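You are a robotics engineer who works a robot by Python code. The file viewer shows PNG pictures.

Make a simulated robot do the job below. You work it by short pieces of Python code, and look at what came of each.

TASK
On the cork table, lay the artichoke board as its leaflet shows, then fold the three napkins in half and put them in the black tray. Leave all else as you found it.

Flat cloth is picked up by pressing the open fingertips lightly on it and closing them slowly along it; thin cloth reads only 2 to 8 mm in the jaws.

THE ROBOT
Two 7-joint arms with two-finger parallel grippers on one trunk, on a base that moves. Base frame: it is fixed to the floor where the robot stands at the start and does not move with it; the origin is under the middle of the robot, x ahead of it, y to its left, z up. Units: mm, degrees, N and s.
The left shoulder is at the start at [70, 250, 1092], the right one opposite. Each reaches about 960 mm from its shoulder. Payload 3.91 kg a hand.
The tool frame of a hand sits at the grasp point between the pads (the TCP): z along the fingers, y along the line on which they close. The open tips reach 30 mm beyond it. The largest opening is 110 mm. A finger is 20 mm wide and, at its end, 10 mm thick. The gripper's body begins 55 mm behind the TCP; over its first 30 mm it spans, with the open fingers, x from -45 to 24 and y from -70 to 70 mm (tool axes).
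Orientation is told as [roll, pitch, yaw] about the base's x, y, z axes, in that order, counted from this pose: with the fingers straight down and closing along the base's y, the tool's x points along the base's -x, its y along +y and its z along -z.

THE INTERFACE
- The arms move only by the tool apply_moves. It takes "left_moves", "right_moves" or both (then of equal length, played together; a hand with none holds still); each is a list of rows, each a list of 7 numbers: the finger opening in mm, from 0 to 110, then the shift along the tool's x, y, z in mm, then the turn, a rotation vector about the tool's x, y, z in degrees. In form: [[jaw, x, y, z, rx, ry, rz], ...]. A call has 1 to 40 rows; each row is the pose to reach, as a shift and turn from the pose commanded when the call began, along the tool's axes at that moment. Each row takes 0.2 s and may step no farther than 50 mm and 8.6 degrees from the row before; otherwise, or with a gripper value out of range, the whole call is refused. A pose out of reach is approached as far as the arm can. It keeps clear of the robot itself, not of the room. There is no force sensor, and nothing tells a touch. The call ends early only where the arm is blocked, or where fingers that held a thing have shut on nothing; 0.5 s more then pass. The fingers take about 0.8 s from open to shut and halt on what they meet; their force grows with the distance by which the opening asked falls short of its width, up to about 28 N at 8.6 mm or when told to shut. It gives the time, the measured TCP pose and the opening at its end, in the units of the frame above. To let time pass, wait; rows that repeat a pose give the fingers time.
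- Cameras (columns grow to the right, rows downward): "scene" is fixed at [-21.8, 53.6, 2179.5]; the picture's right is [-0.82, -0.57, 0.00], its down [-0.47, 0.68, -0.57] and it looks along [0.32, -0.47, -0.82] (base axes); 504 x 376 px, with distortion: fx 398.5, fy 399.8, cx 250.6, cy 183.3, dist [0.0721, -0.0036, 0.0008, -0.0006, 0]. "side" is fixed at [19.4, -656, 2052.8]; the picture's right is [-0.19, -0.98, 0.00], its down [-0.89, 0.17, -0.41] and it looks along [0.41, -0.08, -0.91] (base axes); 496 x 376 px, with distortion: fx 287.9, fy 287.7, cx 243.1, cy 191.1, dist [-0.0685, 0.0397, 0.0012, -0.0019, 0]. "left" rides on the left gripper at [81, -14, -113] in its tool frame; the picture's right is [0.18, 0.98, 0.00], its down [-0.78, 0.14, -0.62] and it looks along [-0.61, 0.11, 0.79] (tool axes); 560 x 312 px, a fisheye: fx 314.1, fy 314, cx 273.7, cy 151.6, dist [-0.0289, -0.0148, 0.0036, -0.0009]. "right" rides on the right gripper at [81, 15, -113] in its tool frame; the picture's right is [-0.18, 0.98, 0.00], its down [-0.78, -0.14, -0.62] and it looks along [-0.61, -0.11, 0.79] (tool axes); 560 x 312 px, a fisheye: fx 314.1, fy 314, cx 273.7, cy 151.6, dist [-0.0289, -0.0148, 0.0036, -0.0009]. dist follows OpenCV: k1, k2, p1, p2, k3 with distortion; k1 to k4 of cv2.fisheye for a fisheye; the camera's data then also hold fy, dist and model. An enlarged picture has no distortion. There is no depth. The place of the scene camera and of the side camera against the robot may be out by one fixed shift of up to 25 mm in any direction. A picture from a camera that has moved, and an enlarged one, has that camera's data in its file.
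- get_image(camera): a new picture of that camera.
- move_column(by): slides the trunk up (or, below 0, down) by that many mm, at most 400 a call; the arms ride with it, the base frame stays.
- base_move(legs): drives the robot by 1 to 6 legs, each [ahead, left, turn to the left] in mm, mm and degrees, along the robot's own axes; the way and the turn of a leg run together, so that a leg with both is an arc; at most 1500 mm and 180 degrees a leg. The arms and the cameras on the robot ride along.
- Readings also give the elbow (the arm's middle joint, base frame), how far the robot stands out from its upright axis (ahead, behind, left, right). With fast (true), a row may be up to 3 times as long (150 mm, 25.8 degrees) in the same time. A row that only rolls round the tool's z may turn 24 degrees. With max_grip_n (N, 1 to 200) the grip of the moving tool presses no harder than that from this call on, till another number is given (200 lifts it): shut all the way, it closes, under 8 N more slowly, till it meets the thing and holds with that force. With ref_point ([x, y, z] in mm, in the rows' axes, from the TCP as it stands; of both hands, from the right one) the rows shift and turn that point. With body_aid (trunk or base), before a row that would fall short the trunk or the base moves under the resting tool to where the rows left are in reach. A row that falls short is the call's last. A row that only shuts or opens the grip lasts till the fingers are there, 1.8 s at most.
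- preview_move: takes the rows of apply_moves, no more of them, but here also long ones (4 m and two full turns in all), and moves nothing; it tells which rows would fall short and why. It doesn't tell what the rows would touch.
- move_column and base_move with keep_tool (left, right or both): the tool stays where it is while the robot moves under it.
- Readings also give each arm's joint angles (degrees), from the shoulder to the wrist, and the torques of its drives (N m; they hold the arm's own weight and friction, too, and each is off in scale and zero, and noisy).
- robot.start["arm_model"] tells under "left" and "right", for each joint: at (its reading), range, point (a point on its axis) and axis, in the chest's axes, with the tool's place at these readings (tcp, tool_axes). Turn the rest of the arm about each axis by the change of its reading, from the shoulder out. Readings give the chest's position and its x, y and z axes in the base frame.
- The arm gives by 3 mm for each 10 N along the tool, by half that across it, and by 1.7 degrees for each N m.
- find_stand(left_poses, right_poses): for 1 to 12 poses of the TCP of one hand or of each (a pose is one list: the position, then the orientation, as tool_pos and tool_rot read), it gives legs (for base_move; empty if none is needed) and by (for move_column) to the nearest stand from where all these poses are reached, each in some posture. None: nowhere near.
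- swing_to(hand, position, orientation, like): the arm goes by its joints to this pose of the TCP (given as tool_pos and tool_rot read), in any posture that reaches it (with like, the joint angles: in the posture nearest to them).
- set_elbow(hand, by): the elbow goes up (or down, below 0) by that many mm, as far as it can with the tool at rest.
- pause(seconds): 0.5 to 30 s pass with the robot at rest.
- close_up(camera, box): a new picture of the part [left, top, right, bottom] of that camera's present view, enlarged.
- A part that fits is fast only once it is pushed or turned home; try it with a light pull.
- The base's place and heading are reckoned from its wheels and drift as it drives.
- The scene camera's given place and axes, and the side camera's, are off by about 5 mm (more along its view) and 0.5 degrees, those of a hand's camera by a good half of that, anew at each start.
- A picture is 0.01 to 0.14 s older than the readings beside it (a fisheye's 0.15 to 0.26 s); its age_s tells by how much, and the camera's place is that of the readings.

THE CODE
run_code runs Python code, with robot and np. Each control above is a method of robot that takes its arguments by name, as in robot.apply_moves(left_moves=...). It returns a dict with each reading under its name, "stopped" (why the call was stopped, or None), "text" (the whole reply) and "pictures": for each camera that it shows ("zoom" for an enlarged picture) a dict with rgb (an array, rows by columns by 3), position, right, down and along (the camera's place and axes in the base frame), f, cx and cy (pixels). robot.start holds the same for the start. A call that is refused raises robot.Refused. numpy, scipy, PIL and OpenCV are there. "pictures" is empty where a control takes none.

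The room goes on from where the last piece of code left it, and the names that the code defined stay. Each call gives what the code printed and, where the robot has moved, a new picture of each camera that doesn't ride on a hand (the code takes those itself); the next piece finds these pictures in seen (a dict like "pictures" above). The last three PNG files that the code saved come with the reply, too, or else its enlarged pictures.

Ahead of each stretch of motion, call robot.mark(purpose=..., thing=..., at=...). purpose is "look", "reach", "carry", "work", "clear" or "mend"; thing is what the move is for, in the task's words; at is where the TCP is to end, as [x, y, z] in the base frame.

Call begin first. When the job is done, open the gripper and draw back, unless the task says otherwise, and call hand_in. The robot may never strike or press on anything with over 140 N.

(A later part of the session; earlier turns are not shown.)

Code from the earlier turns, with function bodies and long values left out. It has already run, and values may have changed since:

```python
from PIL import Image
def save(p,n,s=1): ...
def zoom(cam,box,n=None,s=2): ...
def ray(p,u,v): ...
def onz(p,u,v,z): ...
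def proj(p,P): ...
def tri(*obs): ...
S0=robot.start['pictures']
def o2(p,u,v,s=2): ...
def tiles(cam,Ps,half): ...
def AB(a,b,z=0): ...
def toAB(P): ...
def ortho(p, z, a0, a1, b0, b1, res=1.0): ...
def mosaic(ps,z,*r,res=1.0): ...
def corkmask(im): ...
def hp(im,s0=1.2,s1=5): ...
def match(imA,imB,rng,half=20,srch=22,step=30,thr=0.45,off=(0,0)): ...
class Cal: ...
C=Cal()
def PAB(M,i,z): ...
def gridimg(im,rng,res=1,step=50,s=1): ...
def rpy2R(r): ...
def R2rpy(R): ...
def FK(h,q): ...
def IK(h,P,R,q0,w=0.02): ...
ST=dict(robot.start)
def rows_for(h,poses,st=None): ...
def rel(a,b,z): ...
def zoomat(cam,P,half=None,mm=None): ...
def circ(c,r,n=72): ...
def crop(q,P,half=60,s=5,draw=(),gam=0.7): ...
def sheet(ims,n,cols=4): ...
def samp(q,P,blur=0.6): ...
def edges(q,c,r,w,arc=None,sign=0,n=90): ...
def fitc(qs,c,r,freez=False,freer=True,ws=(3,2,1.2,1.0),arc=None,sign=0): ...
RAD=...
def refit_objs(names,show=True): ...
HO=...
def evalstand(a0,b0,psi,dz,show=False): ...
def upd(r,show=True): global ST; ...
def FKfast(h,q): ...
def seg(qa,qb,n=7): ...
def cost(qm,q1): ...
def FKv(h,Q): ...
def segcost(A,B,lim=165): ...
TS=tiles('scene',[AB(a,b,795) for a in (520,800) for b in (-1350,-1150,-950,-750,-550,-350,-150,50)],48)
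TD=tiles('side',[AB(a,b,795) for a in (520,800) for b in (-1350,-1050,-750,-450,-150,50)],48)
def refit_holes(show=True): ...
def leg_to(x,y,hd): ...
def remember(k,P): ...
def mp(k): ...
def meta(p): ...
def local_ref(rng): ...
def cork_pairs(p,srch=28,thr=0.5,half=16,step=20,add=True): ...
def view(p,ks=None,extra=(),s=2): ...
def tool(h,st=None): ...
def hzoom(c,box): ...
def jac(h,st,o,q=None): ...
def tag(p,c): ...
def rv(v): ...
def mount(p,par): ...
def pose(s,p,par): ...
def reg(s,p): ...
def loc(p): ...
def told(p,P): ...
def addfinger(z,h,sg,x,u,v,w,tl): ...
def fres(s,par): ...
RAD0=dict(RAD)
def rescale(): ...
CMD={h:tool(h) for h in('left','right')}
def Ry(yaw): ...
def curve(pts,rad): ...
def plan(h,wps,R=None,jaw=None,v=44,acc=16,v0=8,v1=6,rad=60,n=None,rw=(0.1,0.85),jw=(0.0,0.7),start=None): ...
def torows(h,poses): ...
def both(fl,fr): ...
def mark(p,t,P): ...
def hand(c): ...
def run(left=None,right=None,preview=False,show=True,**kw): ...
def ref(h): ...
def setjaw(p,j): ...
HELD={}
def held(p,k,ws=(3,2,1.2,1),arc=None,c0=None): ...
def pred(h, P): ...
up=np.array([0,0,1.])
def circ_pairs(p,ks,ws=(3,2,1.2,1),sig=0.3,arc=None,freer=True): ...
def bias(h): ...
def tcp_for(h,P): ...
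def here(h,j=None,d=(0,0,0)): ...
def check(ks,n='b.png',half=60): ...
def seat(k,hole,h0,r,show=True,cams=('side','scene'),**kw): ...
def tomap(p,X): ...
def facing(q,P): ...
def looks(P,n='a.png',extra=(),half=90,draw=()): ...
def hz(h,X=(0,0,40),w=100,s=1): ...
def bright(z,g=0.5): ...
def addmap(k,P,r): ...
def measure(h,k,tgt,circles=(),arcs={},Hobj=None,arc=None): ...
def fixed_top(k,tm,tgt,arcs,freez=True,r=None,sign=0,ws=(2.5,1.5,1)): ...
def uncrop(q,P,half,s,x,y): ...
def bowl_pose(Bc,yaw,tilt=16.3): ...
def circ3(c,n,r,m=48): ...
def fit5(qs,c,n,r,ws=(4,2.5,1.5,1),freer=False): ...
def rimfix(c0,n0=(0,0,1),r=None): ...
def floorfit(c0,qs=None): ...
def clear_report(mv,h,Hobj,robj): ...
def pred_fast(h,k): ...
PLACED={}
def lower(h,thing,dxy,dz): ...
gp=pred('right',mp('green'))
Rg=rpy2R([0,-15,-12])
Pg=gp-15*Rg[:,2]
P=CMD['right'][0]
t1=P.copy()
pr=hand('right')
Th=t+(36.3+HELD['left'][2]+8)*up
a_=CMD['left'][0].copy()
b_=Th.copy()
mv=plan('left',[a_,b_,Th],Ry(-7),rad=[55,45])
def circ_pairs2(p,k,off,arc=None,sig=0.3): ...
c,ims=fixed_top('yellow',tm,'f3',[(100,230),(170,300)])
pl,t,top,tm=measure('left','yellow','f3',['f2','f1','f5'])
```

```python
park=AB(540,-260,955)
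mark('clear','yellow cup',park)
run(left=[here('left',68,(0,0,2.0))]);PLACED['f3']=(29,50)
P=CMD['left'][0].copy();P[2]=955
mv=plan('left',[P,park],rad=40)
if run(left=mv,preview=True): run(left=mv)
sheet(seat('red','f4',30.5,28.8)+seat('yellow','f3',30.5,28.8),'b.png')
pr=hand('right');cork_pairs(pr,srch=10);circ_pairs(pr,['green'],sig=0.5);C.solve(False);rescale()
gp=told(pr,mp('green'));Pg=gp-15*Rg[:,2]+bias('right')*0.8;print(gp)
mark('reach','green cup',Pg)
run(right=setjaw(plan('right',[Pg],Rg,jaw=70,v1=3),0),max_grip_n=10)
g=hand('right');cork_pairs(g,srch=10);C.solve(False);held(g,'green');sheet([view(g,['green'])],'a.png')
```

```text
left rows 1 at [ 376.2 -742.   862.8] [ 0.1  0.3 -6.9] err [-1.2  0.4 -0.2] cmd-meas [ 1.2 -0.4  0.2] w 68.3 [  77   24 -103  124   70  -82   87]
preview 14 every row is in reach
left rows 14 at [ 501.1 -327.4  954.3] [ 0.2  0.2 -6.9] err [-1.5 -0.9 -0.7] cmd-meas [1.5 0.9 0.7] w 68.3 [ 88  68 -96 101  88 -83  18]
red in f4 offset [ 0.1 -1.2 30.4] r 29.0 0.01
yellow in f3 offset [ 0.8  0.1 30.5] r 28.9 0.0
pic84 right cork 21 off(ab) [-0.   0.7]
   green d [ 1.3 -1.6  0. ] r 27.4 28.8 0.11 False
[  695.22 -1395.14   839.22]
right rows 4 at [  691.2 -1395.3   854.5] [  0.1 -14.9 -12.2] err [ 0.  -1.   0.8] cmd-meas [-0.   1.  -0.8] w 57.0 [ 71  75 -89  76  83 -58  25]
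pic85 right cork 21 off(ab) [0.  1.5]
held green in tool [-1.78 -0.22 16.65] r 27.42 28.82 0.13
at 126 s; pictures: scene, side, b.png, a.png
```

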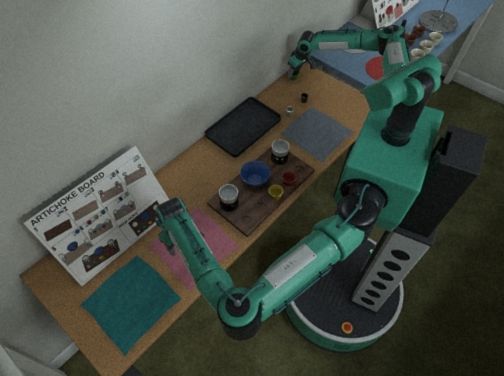

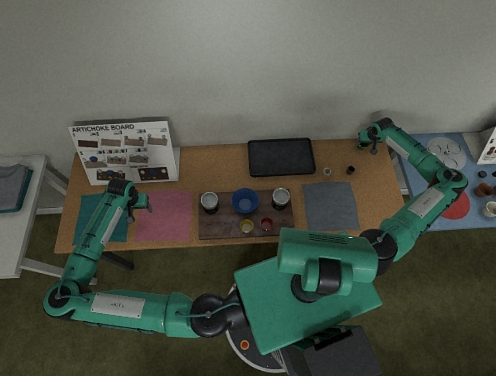

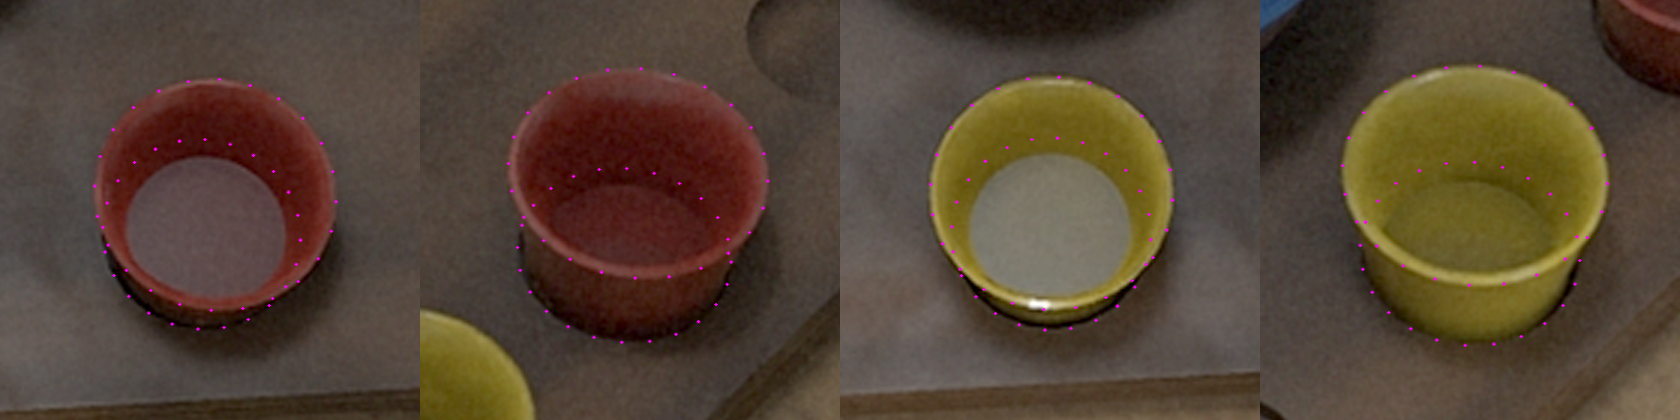

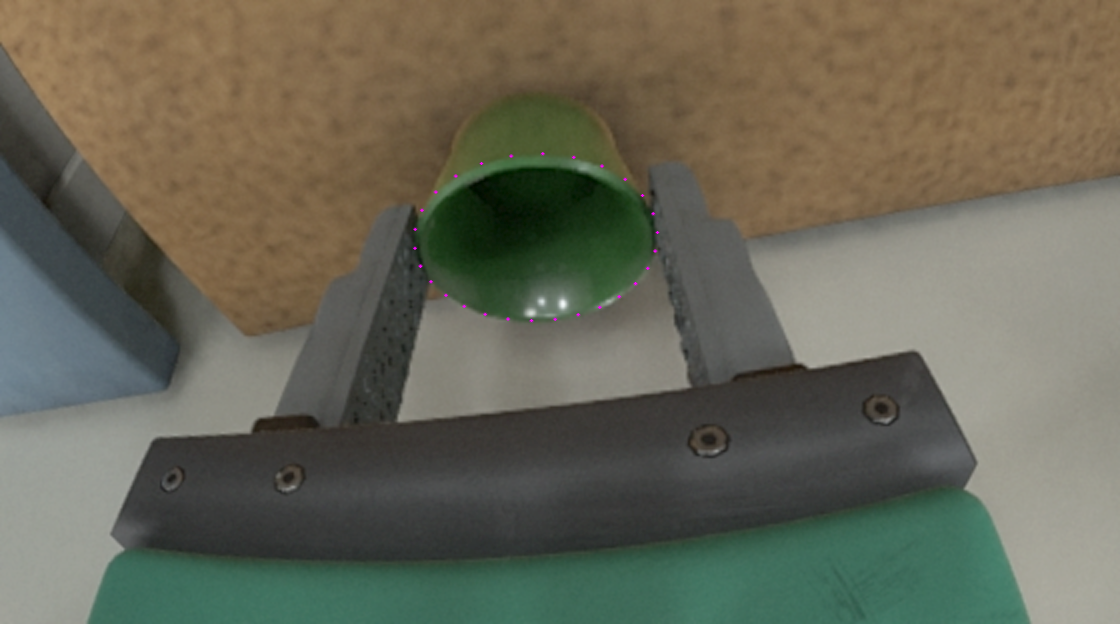

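```python
P,R=tool('right');XG=R.T@(told(g,mp('green'))-P);print(XG);XG[1]=0;XG[0]-=0.3;HELD['right']=XG
Rn=rpy2R([0,-15,3]);t=pred('right',mp('f2'));Th=t+(36.3+8)*up-Rn@XG
mark('carry','green cup',Th-14*up)
a_=CMD['right'][0]+AB(-25,0,0);a_[2]=C.zt+175;b_=Th.copy();b_[2]=C.zt+175
mv=plan('right',[a_,b_,Th],Rn,rad=[70,42],rw=(0.15,0.85))
clear_report(mv,'right',36.3,29)
if run(right=mv,preview=True): run(right=mv)
pr=hand('right');cork_pairs(pr,srch=10,half=14,step=14);circ_pairs(pr,['f1']);circ_pairs(pr,['f2'],arc=(110,260));C.solve(False)
P,R=tool('right');top=P+R@XG;t=told(pr,mp('f2'));print('top-target',top-t);tm=tomap(pr,top)
c,ims=fixed_top('green',tm,'f2',[(120,290),(150,330)])
sheet([view(pr,list(HO),[circ(tm,28.8,28)])],'b.png',1);sheet(ims+[bright(hz('right'))],'a.png')
```

```text
[ 0.09  0.12 16.15]
least clearance 25 SR
preview 24 every row is in reach
right rows 24 at [ 390.4 -656.2  884.4] [  0.2 -15.1   3.2] err [ 0.1 -0.3  1.6] cmd-meas [-0.1  0.3 -1.6] w 57.0 [  77    1 -100  109   60  -92  116]
few matches 3
   f1 d [-0.7  0.   0. ] r 19.4 19.3 0.01 True
   f2 d [-0.7 -0.4  0. ] r 24.3 24.3 0.01 True
top-target [ 1.39  0.2  46.41]
fixed: top-target [ 0.6   1.36 48.62] 0.2
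at 132 s; pictures: scene, side, b.png, a.png
```

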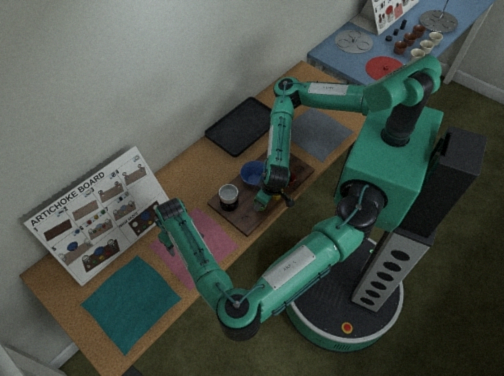

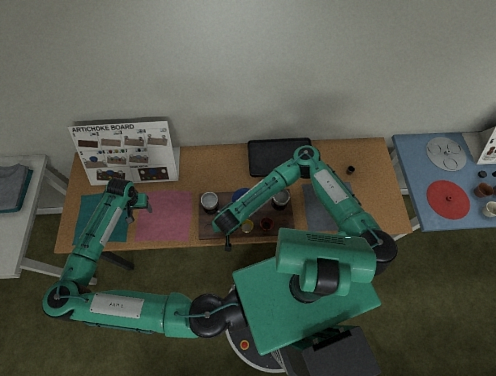

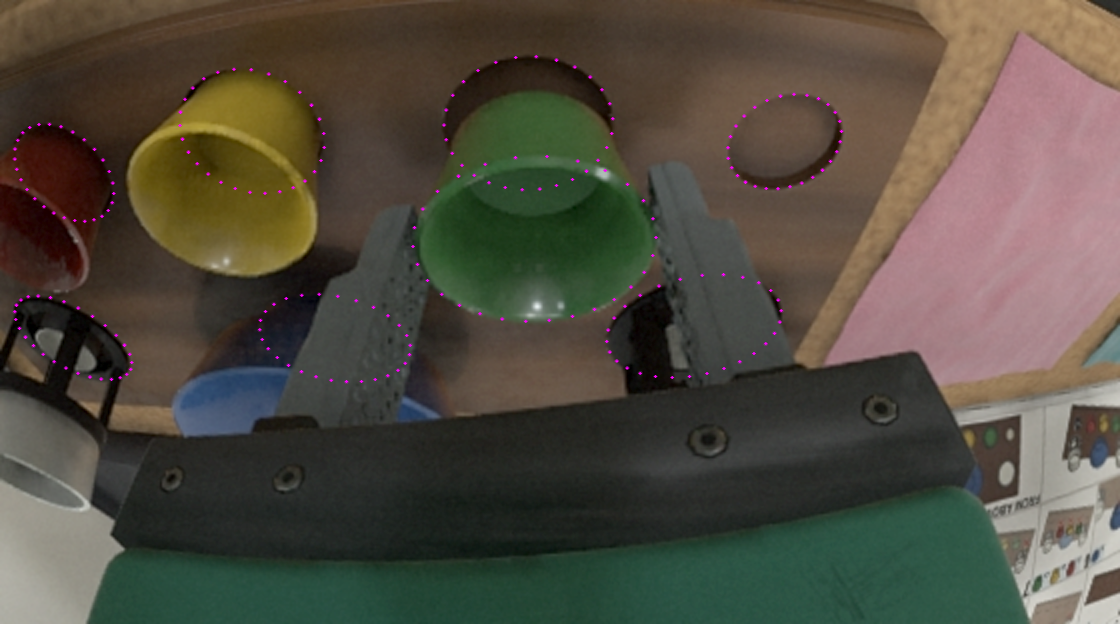

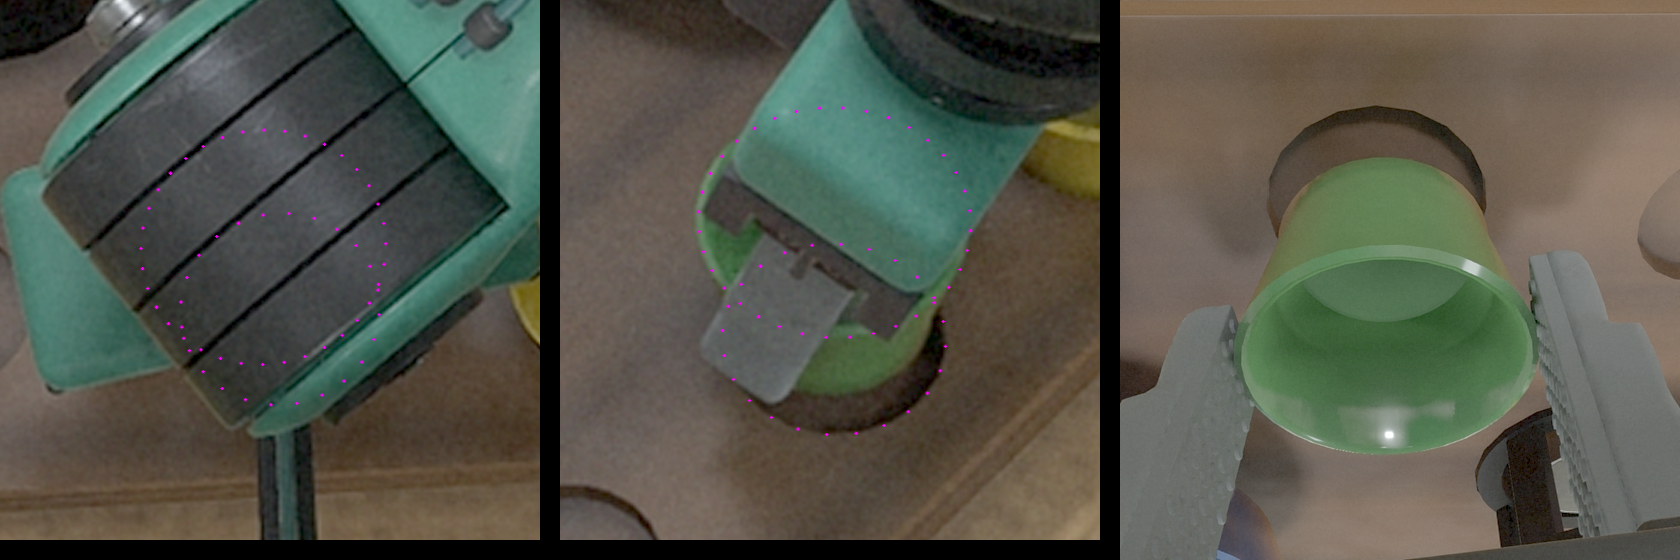

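```python
lower('right','green cup',(-1.4,-0.1),16.8)
pr=hand('right');circ_pairs(pr,['f1']);C.solve(False)
P,R=tool('right');top=P+R@XG;t=told(pr,mp('f2'));print('top-target',top-t);tm=tomap(pr,top)
looks(tm-15*up,extra=[bright(hz('right'))])
```

```text
right rows 3 at [ 389.4 -656.1  869.1] [  0.2 -15.1   3.1] err [ 0.5 -0.1  1.5] cmd-meas [-0.5  0.1 -1.5] w 57.0 [  76    0 -101  109   59  -91  116]
   f1 d [-3.4 -0.3  0. ] r 18.9 19.3 0.02 True
top-target [ 1.18 -0.2  32.83]
at 133 s; pictures: scene, side, a.png
```

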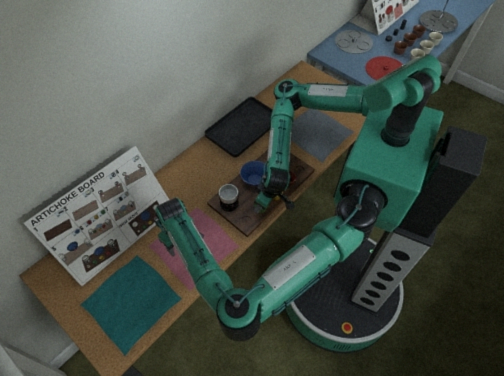

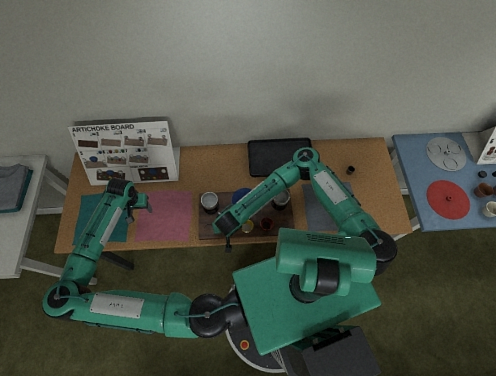

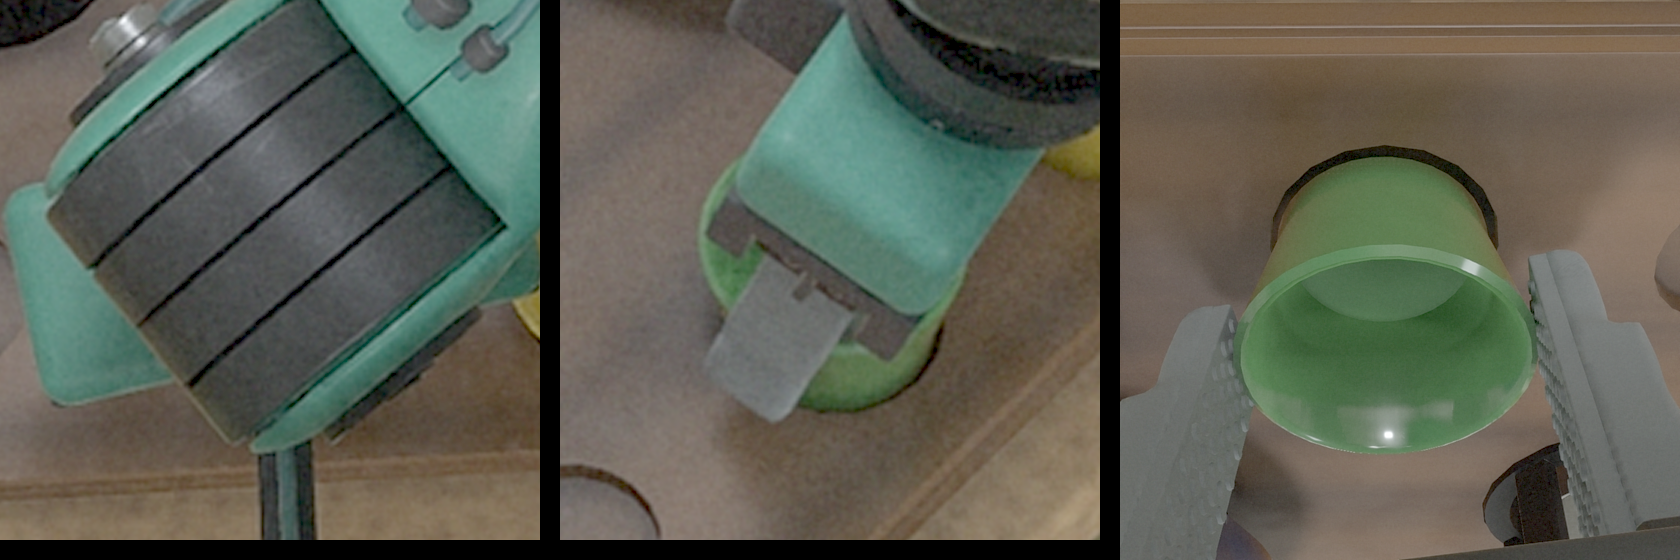

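```python
mark('carry','green cup',CMD['right'][0]-2.2*up)
run(right=[here('right',0,(-0.7,0,-2.2)),here('right',68,(-0.7,0,-2.2))]);PLACED['f2']=(29,50)
bp=pred('right',mp('black'));Pg=bp+14*up
mark('reach','black pot',Pg)
P=CMD['right'][0];t1=P.copy();t1[2]=C.zt+165;t2=Pg.copy();t2[2]=C.zt+165
mv=plan('right',[t1,t2,Pg+42*up],Ry(-7),54,rad=[40,45],rw=(0.2,0.85),jw=(0.25,0.8))
if run(right=mv,preview=True): run(right=mv)
sheet(seat('green','f2',30.5,28.8),'b.png')
pr=hand('right');cork_pairs(pr,srch=10);C.solve(False);rescale()
bp=told(pr,mp('black'));print(bp,fitc([loc(pr)],bp,18,ws=(2,1.2,0.8)))
sheet([view(pr,['black','cream'])],'a.png')
```

```text
right rows 2 at [ 388.8 -656.7  866.8] [  0.1 -15.    3.2] err [ 0.6 -0.7  1.4] cmd-meas [-0.6  0.7 -1.4] w 68.0 [  75    0 -101  109   59  -91  116]
preview 20 every row is in reach
right rows 20 at [  566.1 -1283.3   894.6] [ 0.   0.  -7.1] err [-0.1 -0.1  0.5] cmd-meas [ 0.1  0.1 -0.5] w 55.0 [ 74  83 -90 104  84 -76  38]
green in f2 offset [ 0.9 -0.6 30.2] r 28.9 0.05
pic92 right cork 31 off(ab) [-0.1 -1.4]
[  566.11 -1282.2    838.46] (array([  565.83, -1282.83,   838.46]), np.float64(17.531745383353247), 0.07502163820636201)
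at 139 s; pictures: scene, side, b.png, a.png
```

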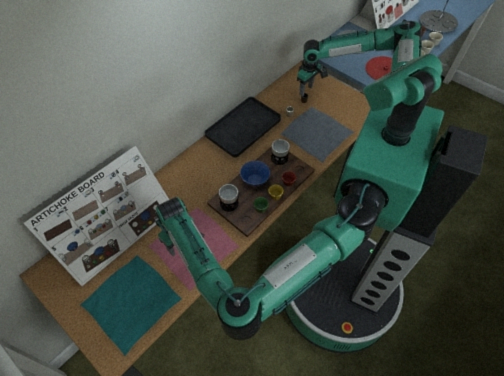

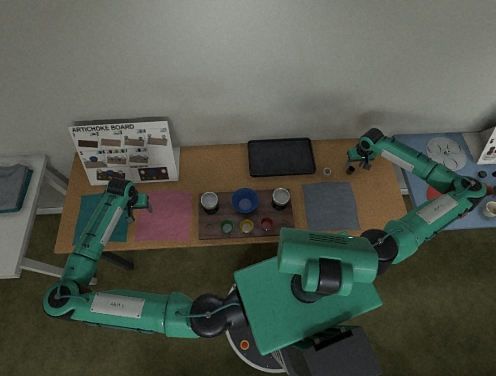

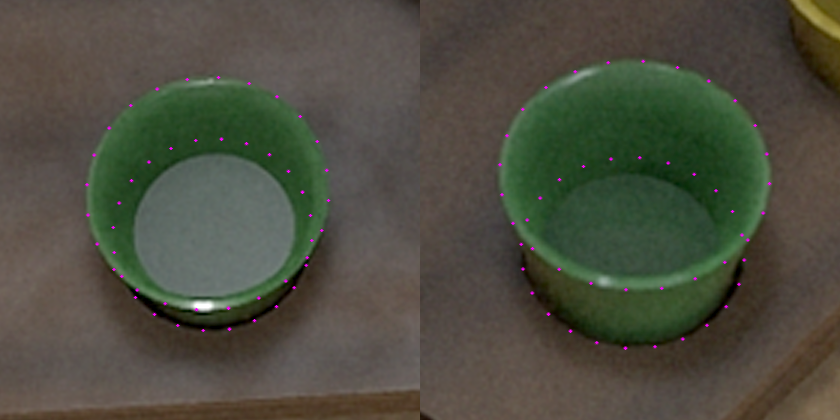

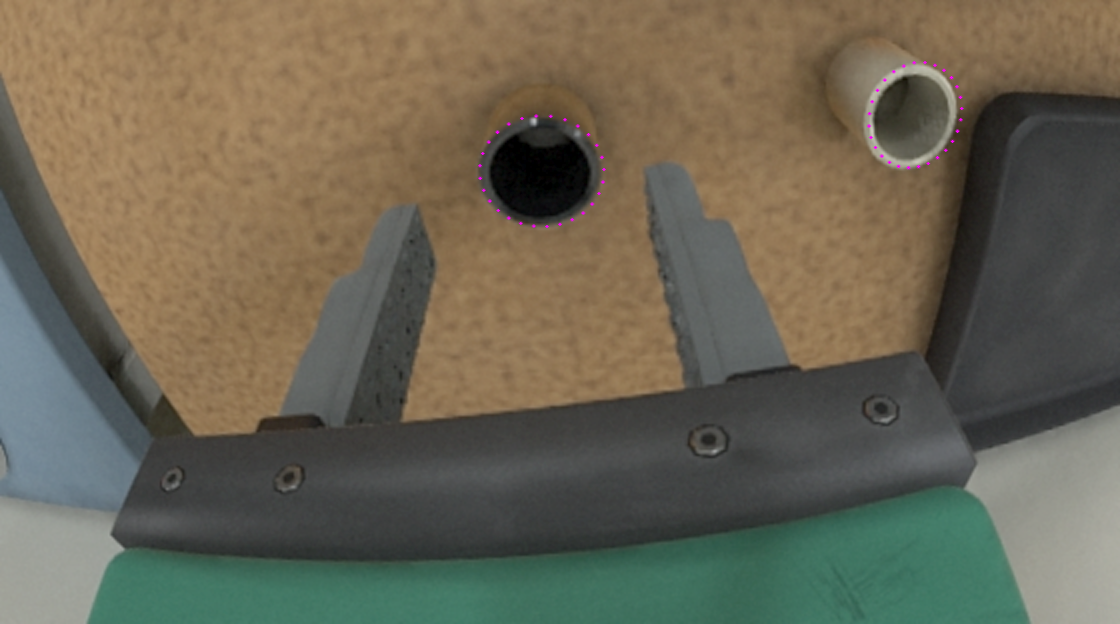

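```python
for k in('black','cream'): RAD[k]=17.6;RAD0[k]=17.6/rescale()
Tg=bp+np.array([-0.2,-0.4,14])+bias('right')*0.8
mark('reach','black pot',Tg)
run(right=setjaw(plan('right',[Tg],jaw=48,v1=3),0),max_grip_n=14)
g=hand('right');cork_pairs(g,srch=10);C.solve(False);held(g,'black',ws=(2,1.2,0.8))
assert 31<ST['right_gripper_width']<38
t=pred('right',mp('f5'));Th=t+(35.5+HELD['right'][2]+8)*up
mark('carry','black pot',Th-14*up)
a_=CMD['right'][0].copy();a_[2]=C.zt+160;b_=Th.copy();b_[2]=C.zt+170
mv=plan('right',[a_,AB(570,-960,C.zt+175),b_,Th],Ry(-7),rad=[60,60,50])
clear_report(mv,'right',35.5,18)
if run(right=mv,preview=True):
    run(right=mv)
    pr=hand('right');cork_pairs(pr,srch=10,half=14,step=14);circ_pairs(pr,['f5'],arc=(110,240));C.solve(False)
    P,R=tool('right');held(pr,'black',c0=P+R@HELD['right'],ws=(1.5,1,0.8));top=P+R@HELD['right'];t=told(pr,mp('f5'));print('top-target',top-t);tm=tomap(pr,top)
    c,ims=fixed_top('black',tm,'f5',[(120,290),(150,330)],ws=(1.5,1))
    sheet([view(pr,list(HO),[circ(tm,17.6,28)])],'b.png',1);sheet(ims+[bright(hz('right',w=80))],'a.png')
```

```text
right rows 4 at [  565.5 -1282.8   852.8] [ 0.2  0.1 -7.2] err [-0.5 -0.2  0.3] cmd-meas [ 0.5  0.2 -0.3] w 35.2 [ 70  81 -91 102  83 -70  38]
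pic93 right cork 21 off(ab) [-0.1  0.1]
held black in tool [-0.22 -0.02 14.5 ] r 17.61 17.6 0.06
least clearance 29 SR
preview 16 every row is in reach
right rows 16 at [ 365.6 -903.8  881.9] [ 0.1  0.  -7.2] err [ 0.3 -0.6  1.2] cmd-meas [-0.3  0.6 -1.2] w 35.2 [ 73  40 -99 137  66 -86 114]
pic94 right cork 4 off(ab) [0.7 0.4]
   f5 d [-0.7 -0.4  0. ] r 19.0 19.3 0.09 True
held black in tool [ 0.52  0.15 14.51] r 17.44 17.6 0.07
top-target [ 0.8   0.26 45.11]
fixed: top-target [ 1.48 -0.39 42.79] 0.14
at 145 s; pictures: scene, side, b.png, a.png
```

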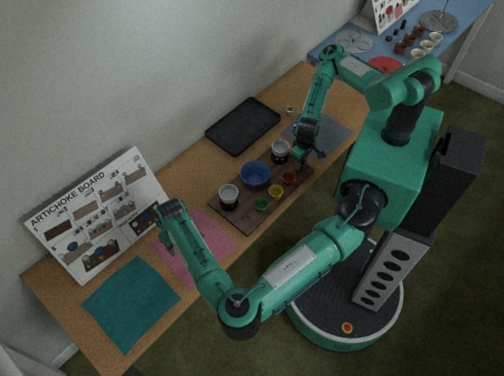

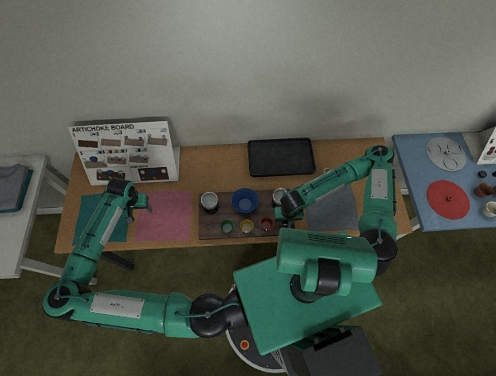

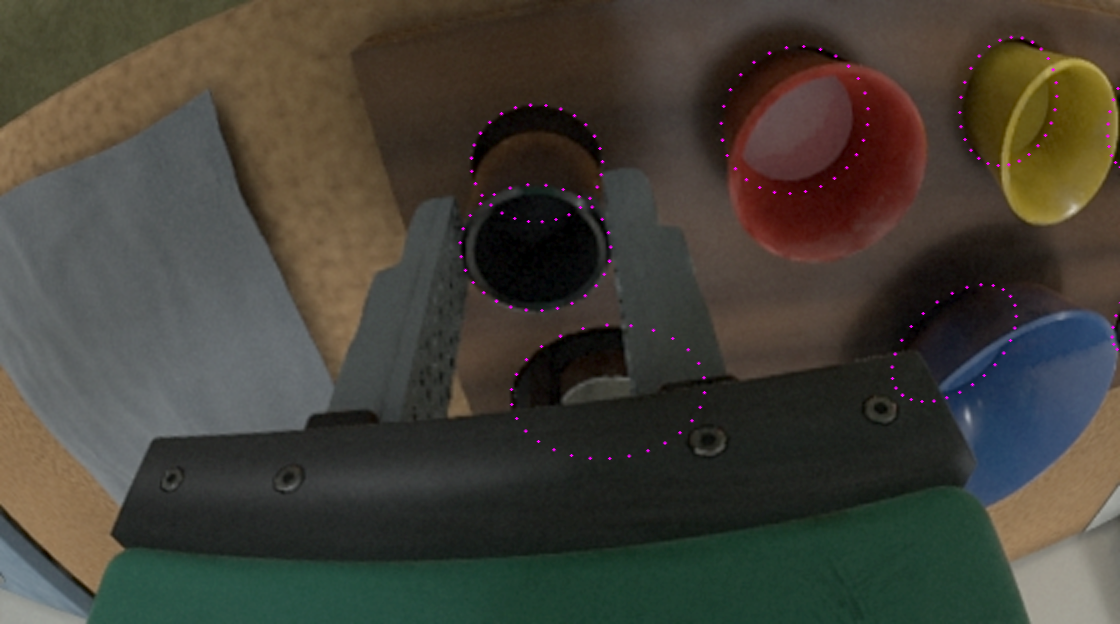

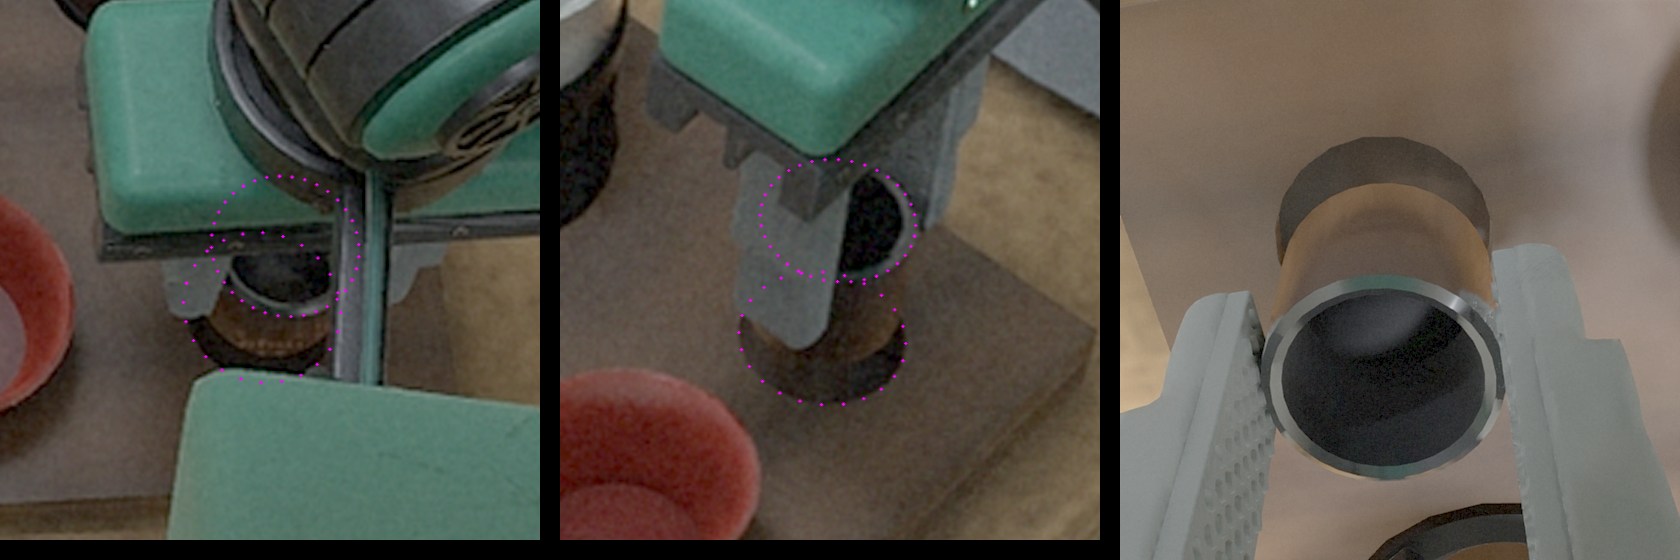

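```python
lower('right','black pot',(-1.0,0.1),16.8)
pr=hand('right');P,R=tool('right');held(pr,'black',c0=P+R@HELD['right'],ws=(1.5,1,0.8))
z=hz('right',w=80);print(fitc([loc(z)],t,RAD['f5'],arc=(120,235),freer=False),P+R@HELD['right'])
looks(mp('f5')+15*up,extra=[bright(z)])
```

```text
right rows 3 at [ 364.3 -903.5  867. ] [ 0.1  0.  -7.2] err [ 0.  -0.4  1.9] cmd-meas [-0.   0.4 -1.9] w 35.2 [  72   40 -100  136   64  -86  114]
held black in tool [ 0.44  0.32 14.51] r 17.35 17.6 0.09
(array([ 364.4 , -902.42,  822.28]), np.float64(19.30516231536854), 0.04597899536079778) [ 363.91 -903.1   852.5 ]
at 146 s; pictures: scene, side, a.png
```

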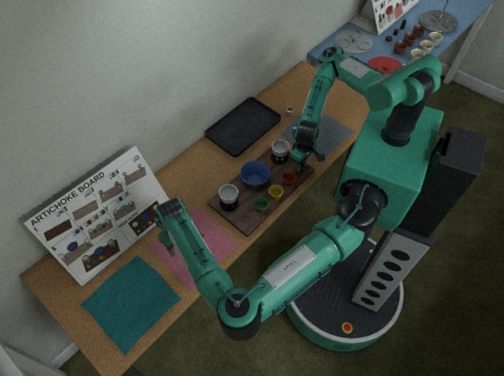

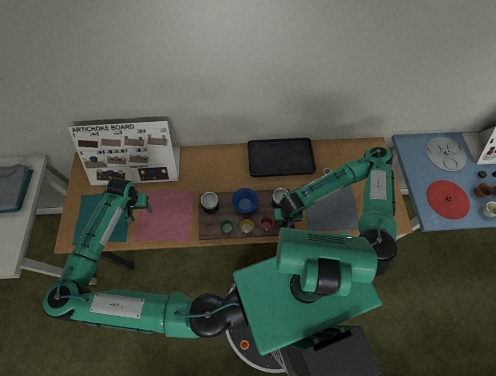

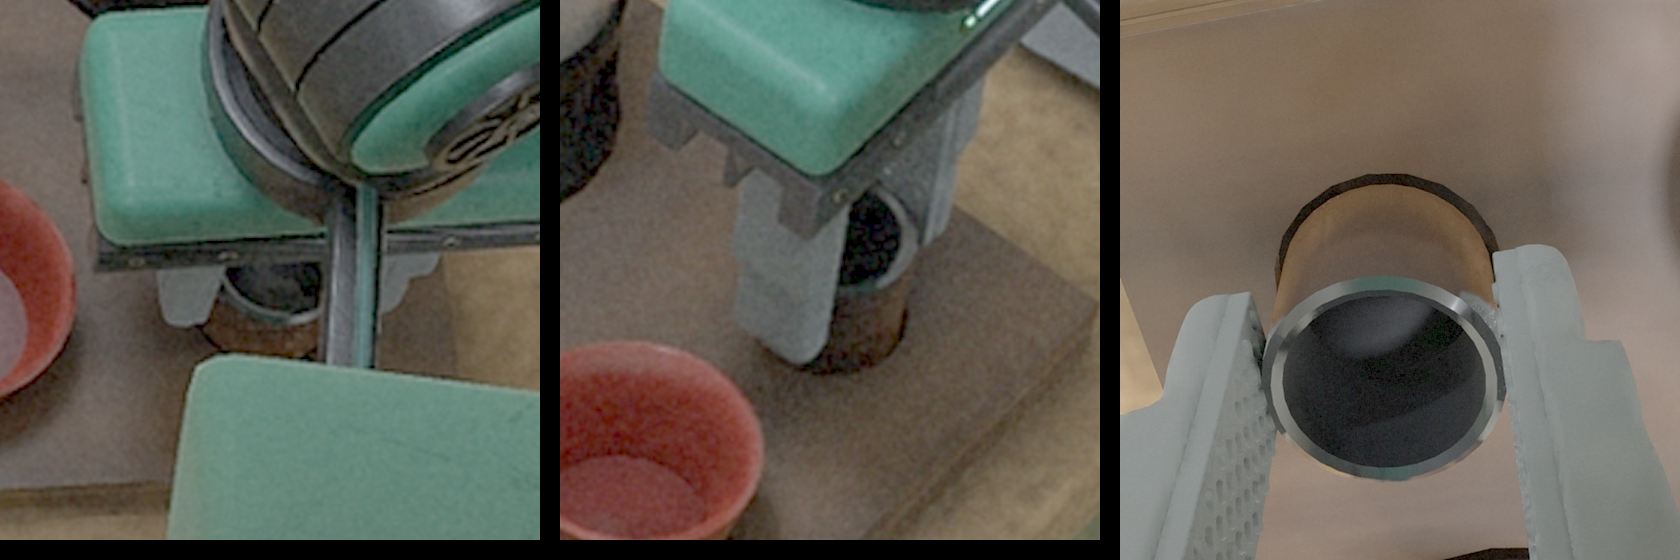

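```python
mark('clear','black pot',CMD['right'][0]+50*up)
run(right=[here('right',46,(0,0,0.6))]);PLACED['f5']=(18,50)
cp_=pred('right',mp('cream'));Pg=cp_+14*up
mark('reach','cream pot',Pg)
P=CMD['right'][0];t1=P.copy();t1[2]=C.zt+160;t2=Pg.copy();t2[2]=C.zt+160
mv=plan('right',[t1,t2,Pg+42*up],Ry(16),52,rad=[32,45],rw=(0.3,0.9),jw=(0.3,0.8))
print([ (toAB(p[1])-[0,0,C.zt]).round().tolist() for p in mv])
if run(right=mv,preview=True): run(right=mv)
sheet(seat('black','f5',29.5,17.6,ws=(2,1.5,1)),'b.png')
pr=hand('right');cork_pairs(pr,srch=10);C.solve(False);rescale()
cp_=told(pr,mp('cream'));print(cp_,fitc([loc(pr)],cp_,17.6,ws=(2,1.2,0.8)))
sheet([view(pr,['cream'])],'a.png')
```

```text
right rows 1 at [ 364.7 -903.6  866.1] [ 0.   0.  -7.2] err [ 0.4 -0.5  0.4] cmd-meas [-0.4  0.5 -0.4] w 46.2 [  71   40 -100  136   64  -86  114]
[[476.0, -850.0, 81.0], [476.0, -850.0, 111.0], [481.0, -855.0, 151.0], [510.0, -882.0, 160.0], [541.0, -912.0, 160.0], [572.0, -941.0, 160.0], [602.0, -971.0, 160.0], [633.0, -1000.0, 160.0], [664.0, -1030.0, 160.0], [694.0, -1059.0, 159.0], [716.0, -1080.0, 135.0], [718.0, -1083.0, 107.0], [718.0, -1083.0, 94.0]]
preview 13 every row is in reach
right rows 13 at [  574.8 -1165.9   895.1] [ 0.1  0.1 15.9] err [-0.2 -0.8  0.9] cmd-meas [ 0.2  0.8 -0.9] w 52.2 [ 77  72 -92 109  81 -78  31]
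black in f5 offset [ 0.6 -0.7 27.3] r 17.6 0.11
pic100 right cork 64 off(ab) [-0.5  0.3]
[  574.81 -1165.29   838.99] (array([  575.09, -1166.58,   838.99]), np.float64(17.90970119880325), 0.03338780102157171)
at 150 s; pictures: scene, side, b.png, a.png
```

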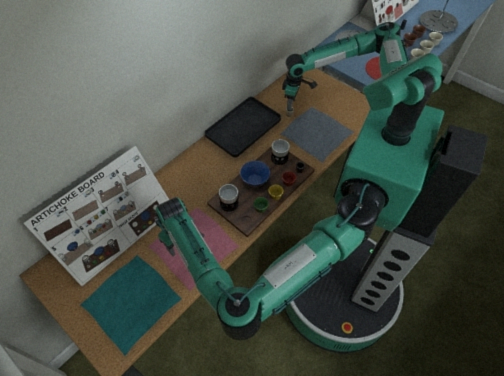

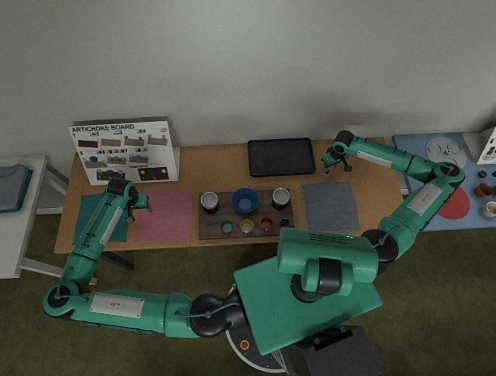

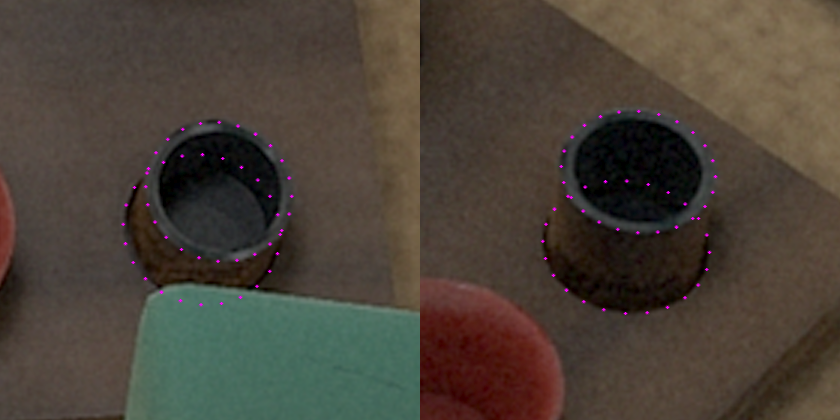

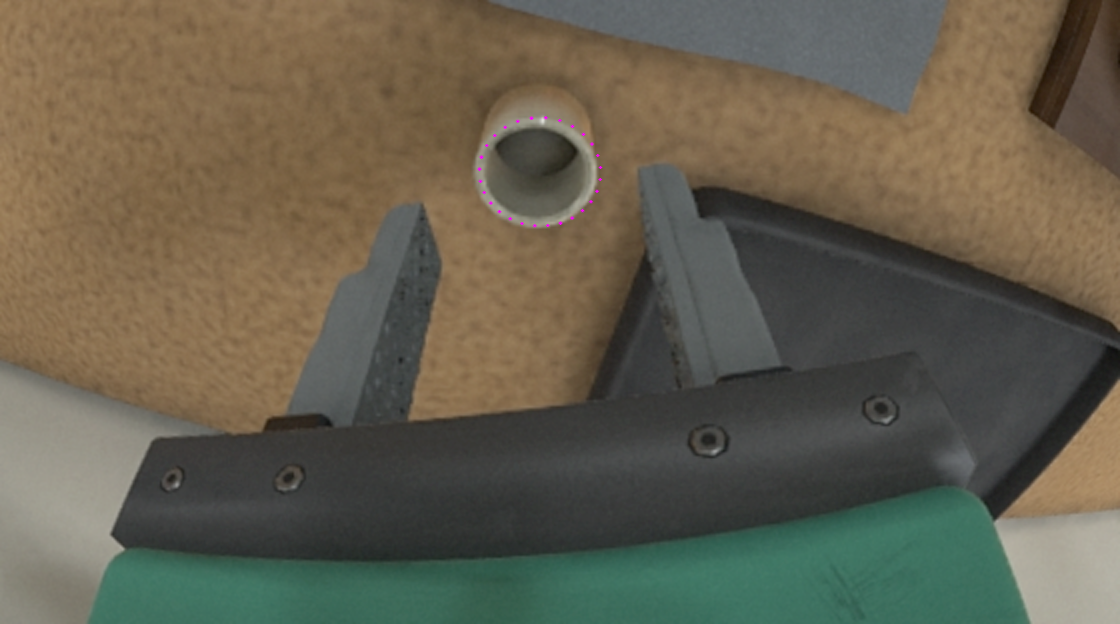

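```python
Tg=cp_+np.array([0.2,-1.1,14])+bias('right')*0.8
mark('reach','cream pot',Tg)
run(right=setjaw(plan('right',[Tg],jaw=46,v1=3),0),max_grip_n=14)
g=hand('right');cork_pairs(g,srch=10);C.solve(False);held(g,'cream',ws=(2,1.2,0.8))
assert 31<ST['right_gripper_width']<38
t=pred('right',mp('f1'));Th=t+(35.5+HELD['right'][2]+8)*up
mark('carry','cream pot',Th-14*up)
a_=CMD['right'][0].copy();a_[2]=C.zt+175;b_=Th.copy();b_[2]=C.zt+175
mv=plan('right',[a_,b_,Th],Ry(10),rad=[70,48])
clear_report(mv,'right',35.5,18)
if run(right=mv,preview=True):
    run(right=mv)
    pr=hand('right');cork_pairs(pr,srch=10,half=14,step=14);circ_pairs(pr,['f1'],arc=(120,260));C.solve(False)
    P,R=tool('right');held(pr,'cream',c0=P+R@HELD['right'],ws=(1.5,1,0.8));top=P+R@HELD['right'];t=told(pr,mp('f1'));print('top-target',top-t);tm=tomap(pr,top)
    c,ims=fixed_top('cream',tm,'f1',[(120,290),(170,330)],ws=(1.5,1))
    sheet([view(pr,list(HO),[circ(tm,17.6,28)])],'b.png',1);sheet(ims+[bright(hz('right',w=80))],'a.png')
```

```text
right rows 4 at [  574.9 -1166.2   854.8] [ 0.2  0.  15.9] err [-0.3 -0.5  1.8] cmd-meas [ 0.3  0.5 -1.8] w 34.7 [ 73  71 -93 107  79 -73  31]
pic101 right cork 51 off(ab) [-0.4  0.4]
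held cream in tool [-1.46  0.23 16.25] r 16.33 17.6 0.1
least clearance 25 SR
preview 20 every row is in reach
right rows 20 at [ 409.7 -577.7  884. ] [ 0.2  0.  10. ] err [ 1.  -0.8  1.7] cmd-meas [-1.   0.8 -1.7] w 34.6 [ 78  -7 -97  89  78 -84  96]
   f1 d [ 1.1 -1.3  0. ] r 19.3 19.3 0.01 True
held cream in tool [-1.8   0.18 16.25] r 16.51 17.6 0.08
top-target [ 2.22  1.04 45.06]
fixed: top-target [ 2.34  1.32 47.81] 0.1
at 157 s; pictures: scene, side, b.png, a.png
```

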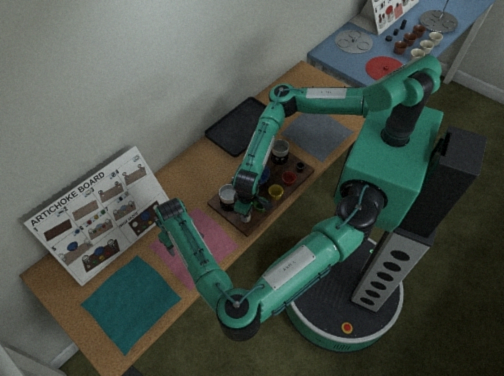

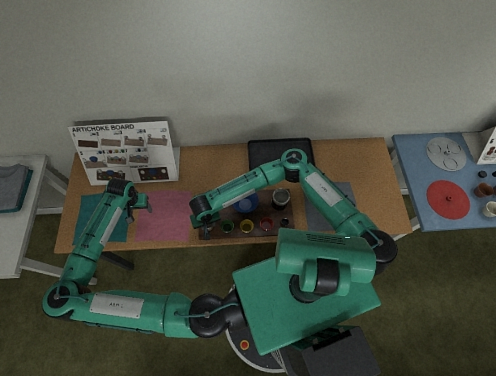

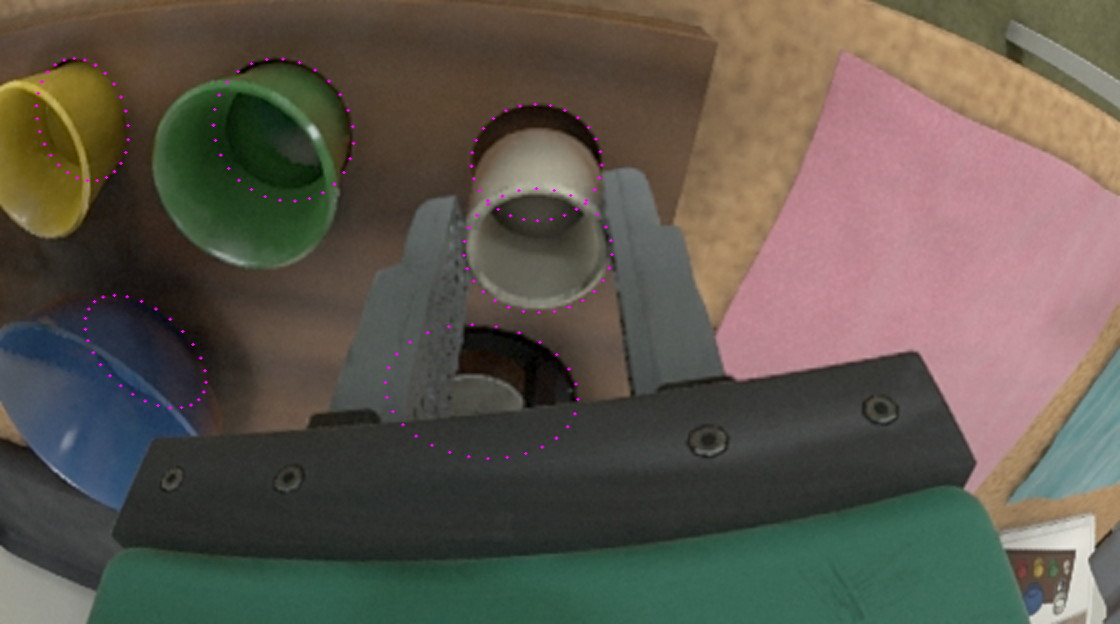

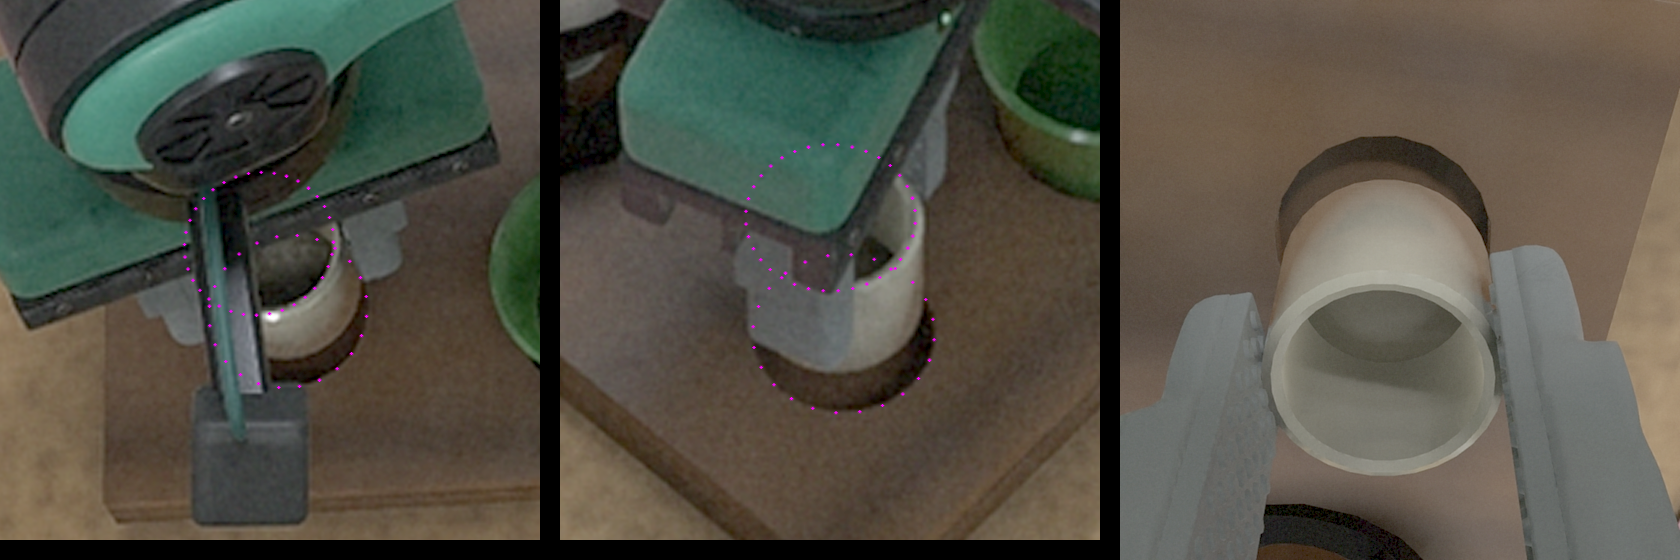

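```python
lower('right','cream pot',(-0.7,0.0),17.0)
z=hz('right',w=80)
looks(mp('f1')+15*up,extra=[bright(z)])
```

```text
right rows 3 at [ 409.  -577.5  869.1] [ 0.2  0.1 10. ] err [ 1.  -0.6  2.1] cmd-meas [-1.   0.6 -2.1] w 34.6 [ 77  -7 -98  88  77 -84  96]
at 158 s; pictures: scene, side, a.png
```

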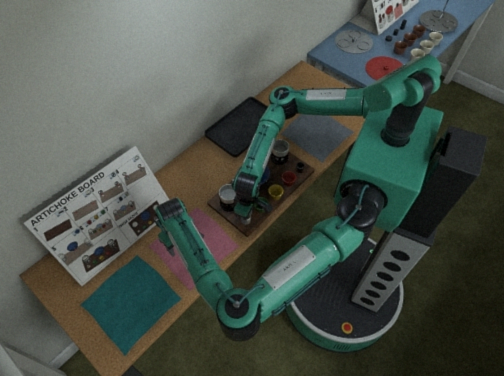

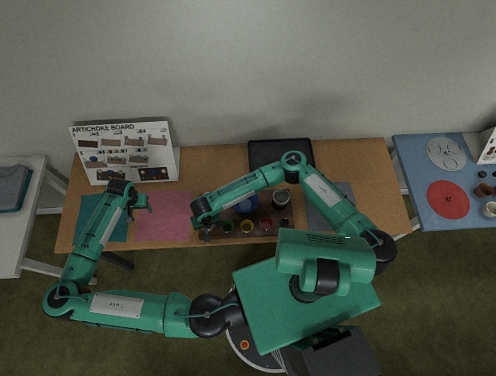

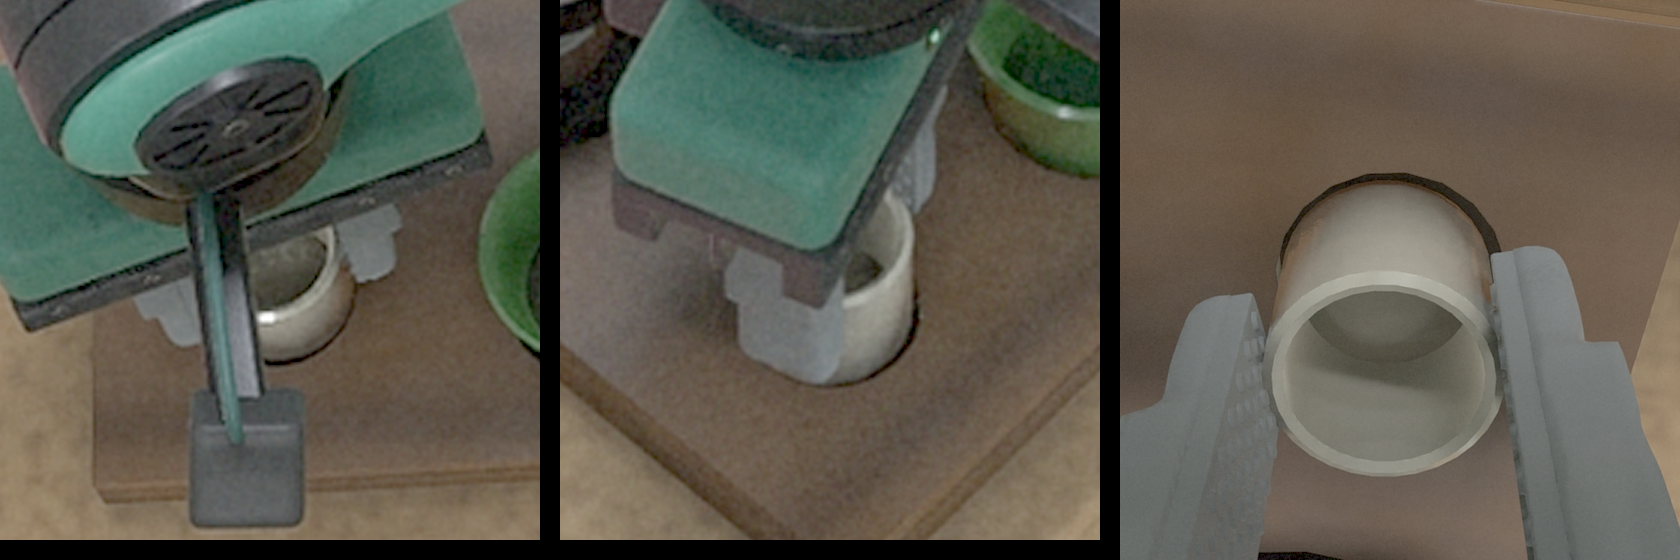

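```python
RN=(380,1010,-1500,220)
mD=mosaic([C.fix(z) for z in TD],C.zt,*RN)
Image.fromarray(gridimg(mD,RN)).save('a.png')
RT=(680,990,-1100,-680)
ims=[]
for Tz in(TD,TS):
    for zz in(0,20):
        im=mosaic([C.fix(z) for z in Tz],C.zt+zz,*RT,res=0.5);ims.append(gridimg((255*(im/255.)**0.5).astype('uint8'),RT,0.5,20))
sheet(ims,'b.png',2)
pl=hand('left');z=hzoom('left',[300,0,560,200]);sheet([view(pl,[],s=2),bright(z,0.7)],'c.png',2)
```

```text
at 158 s; pictures: a.png, b.png
```

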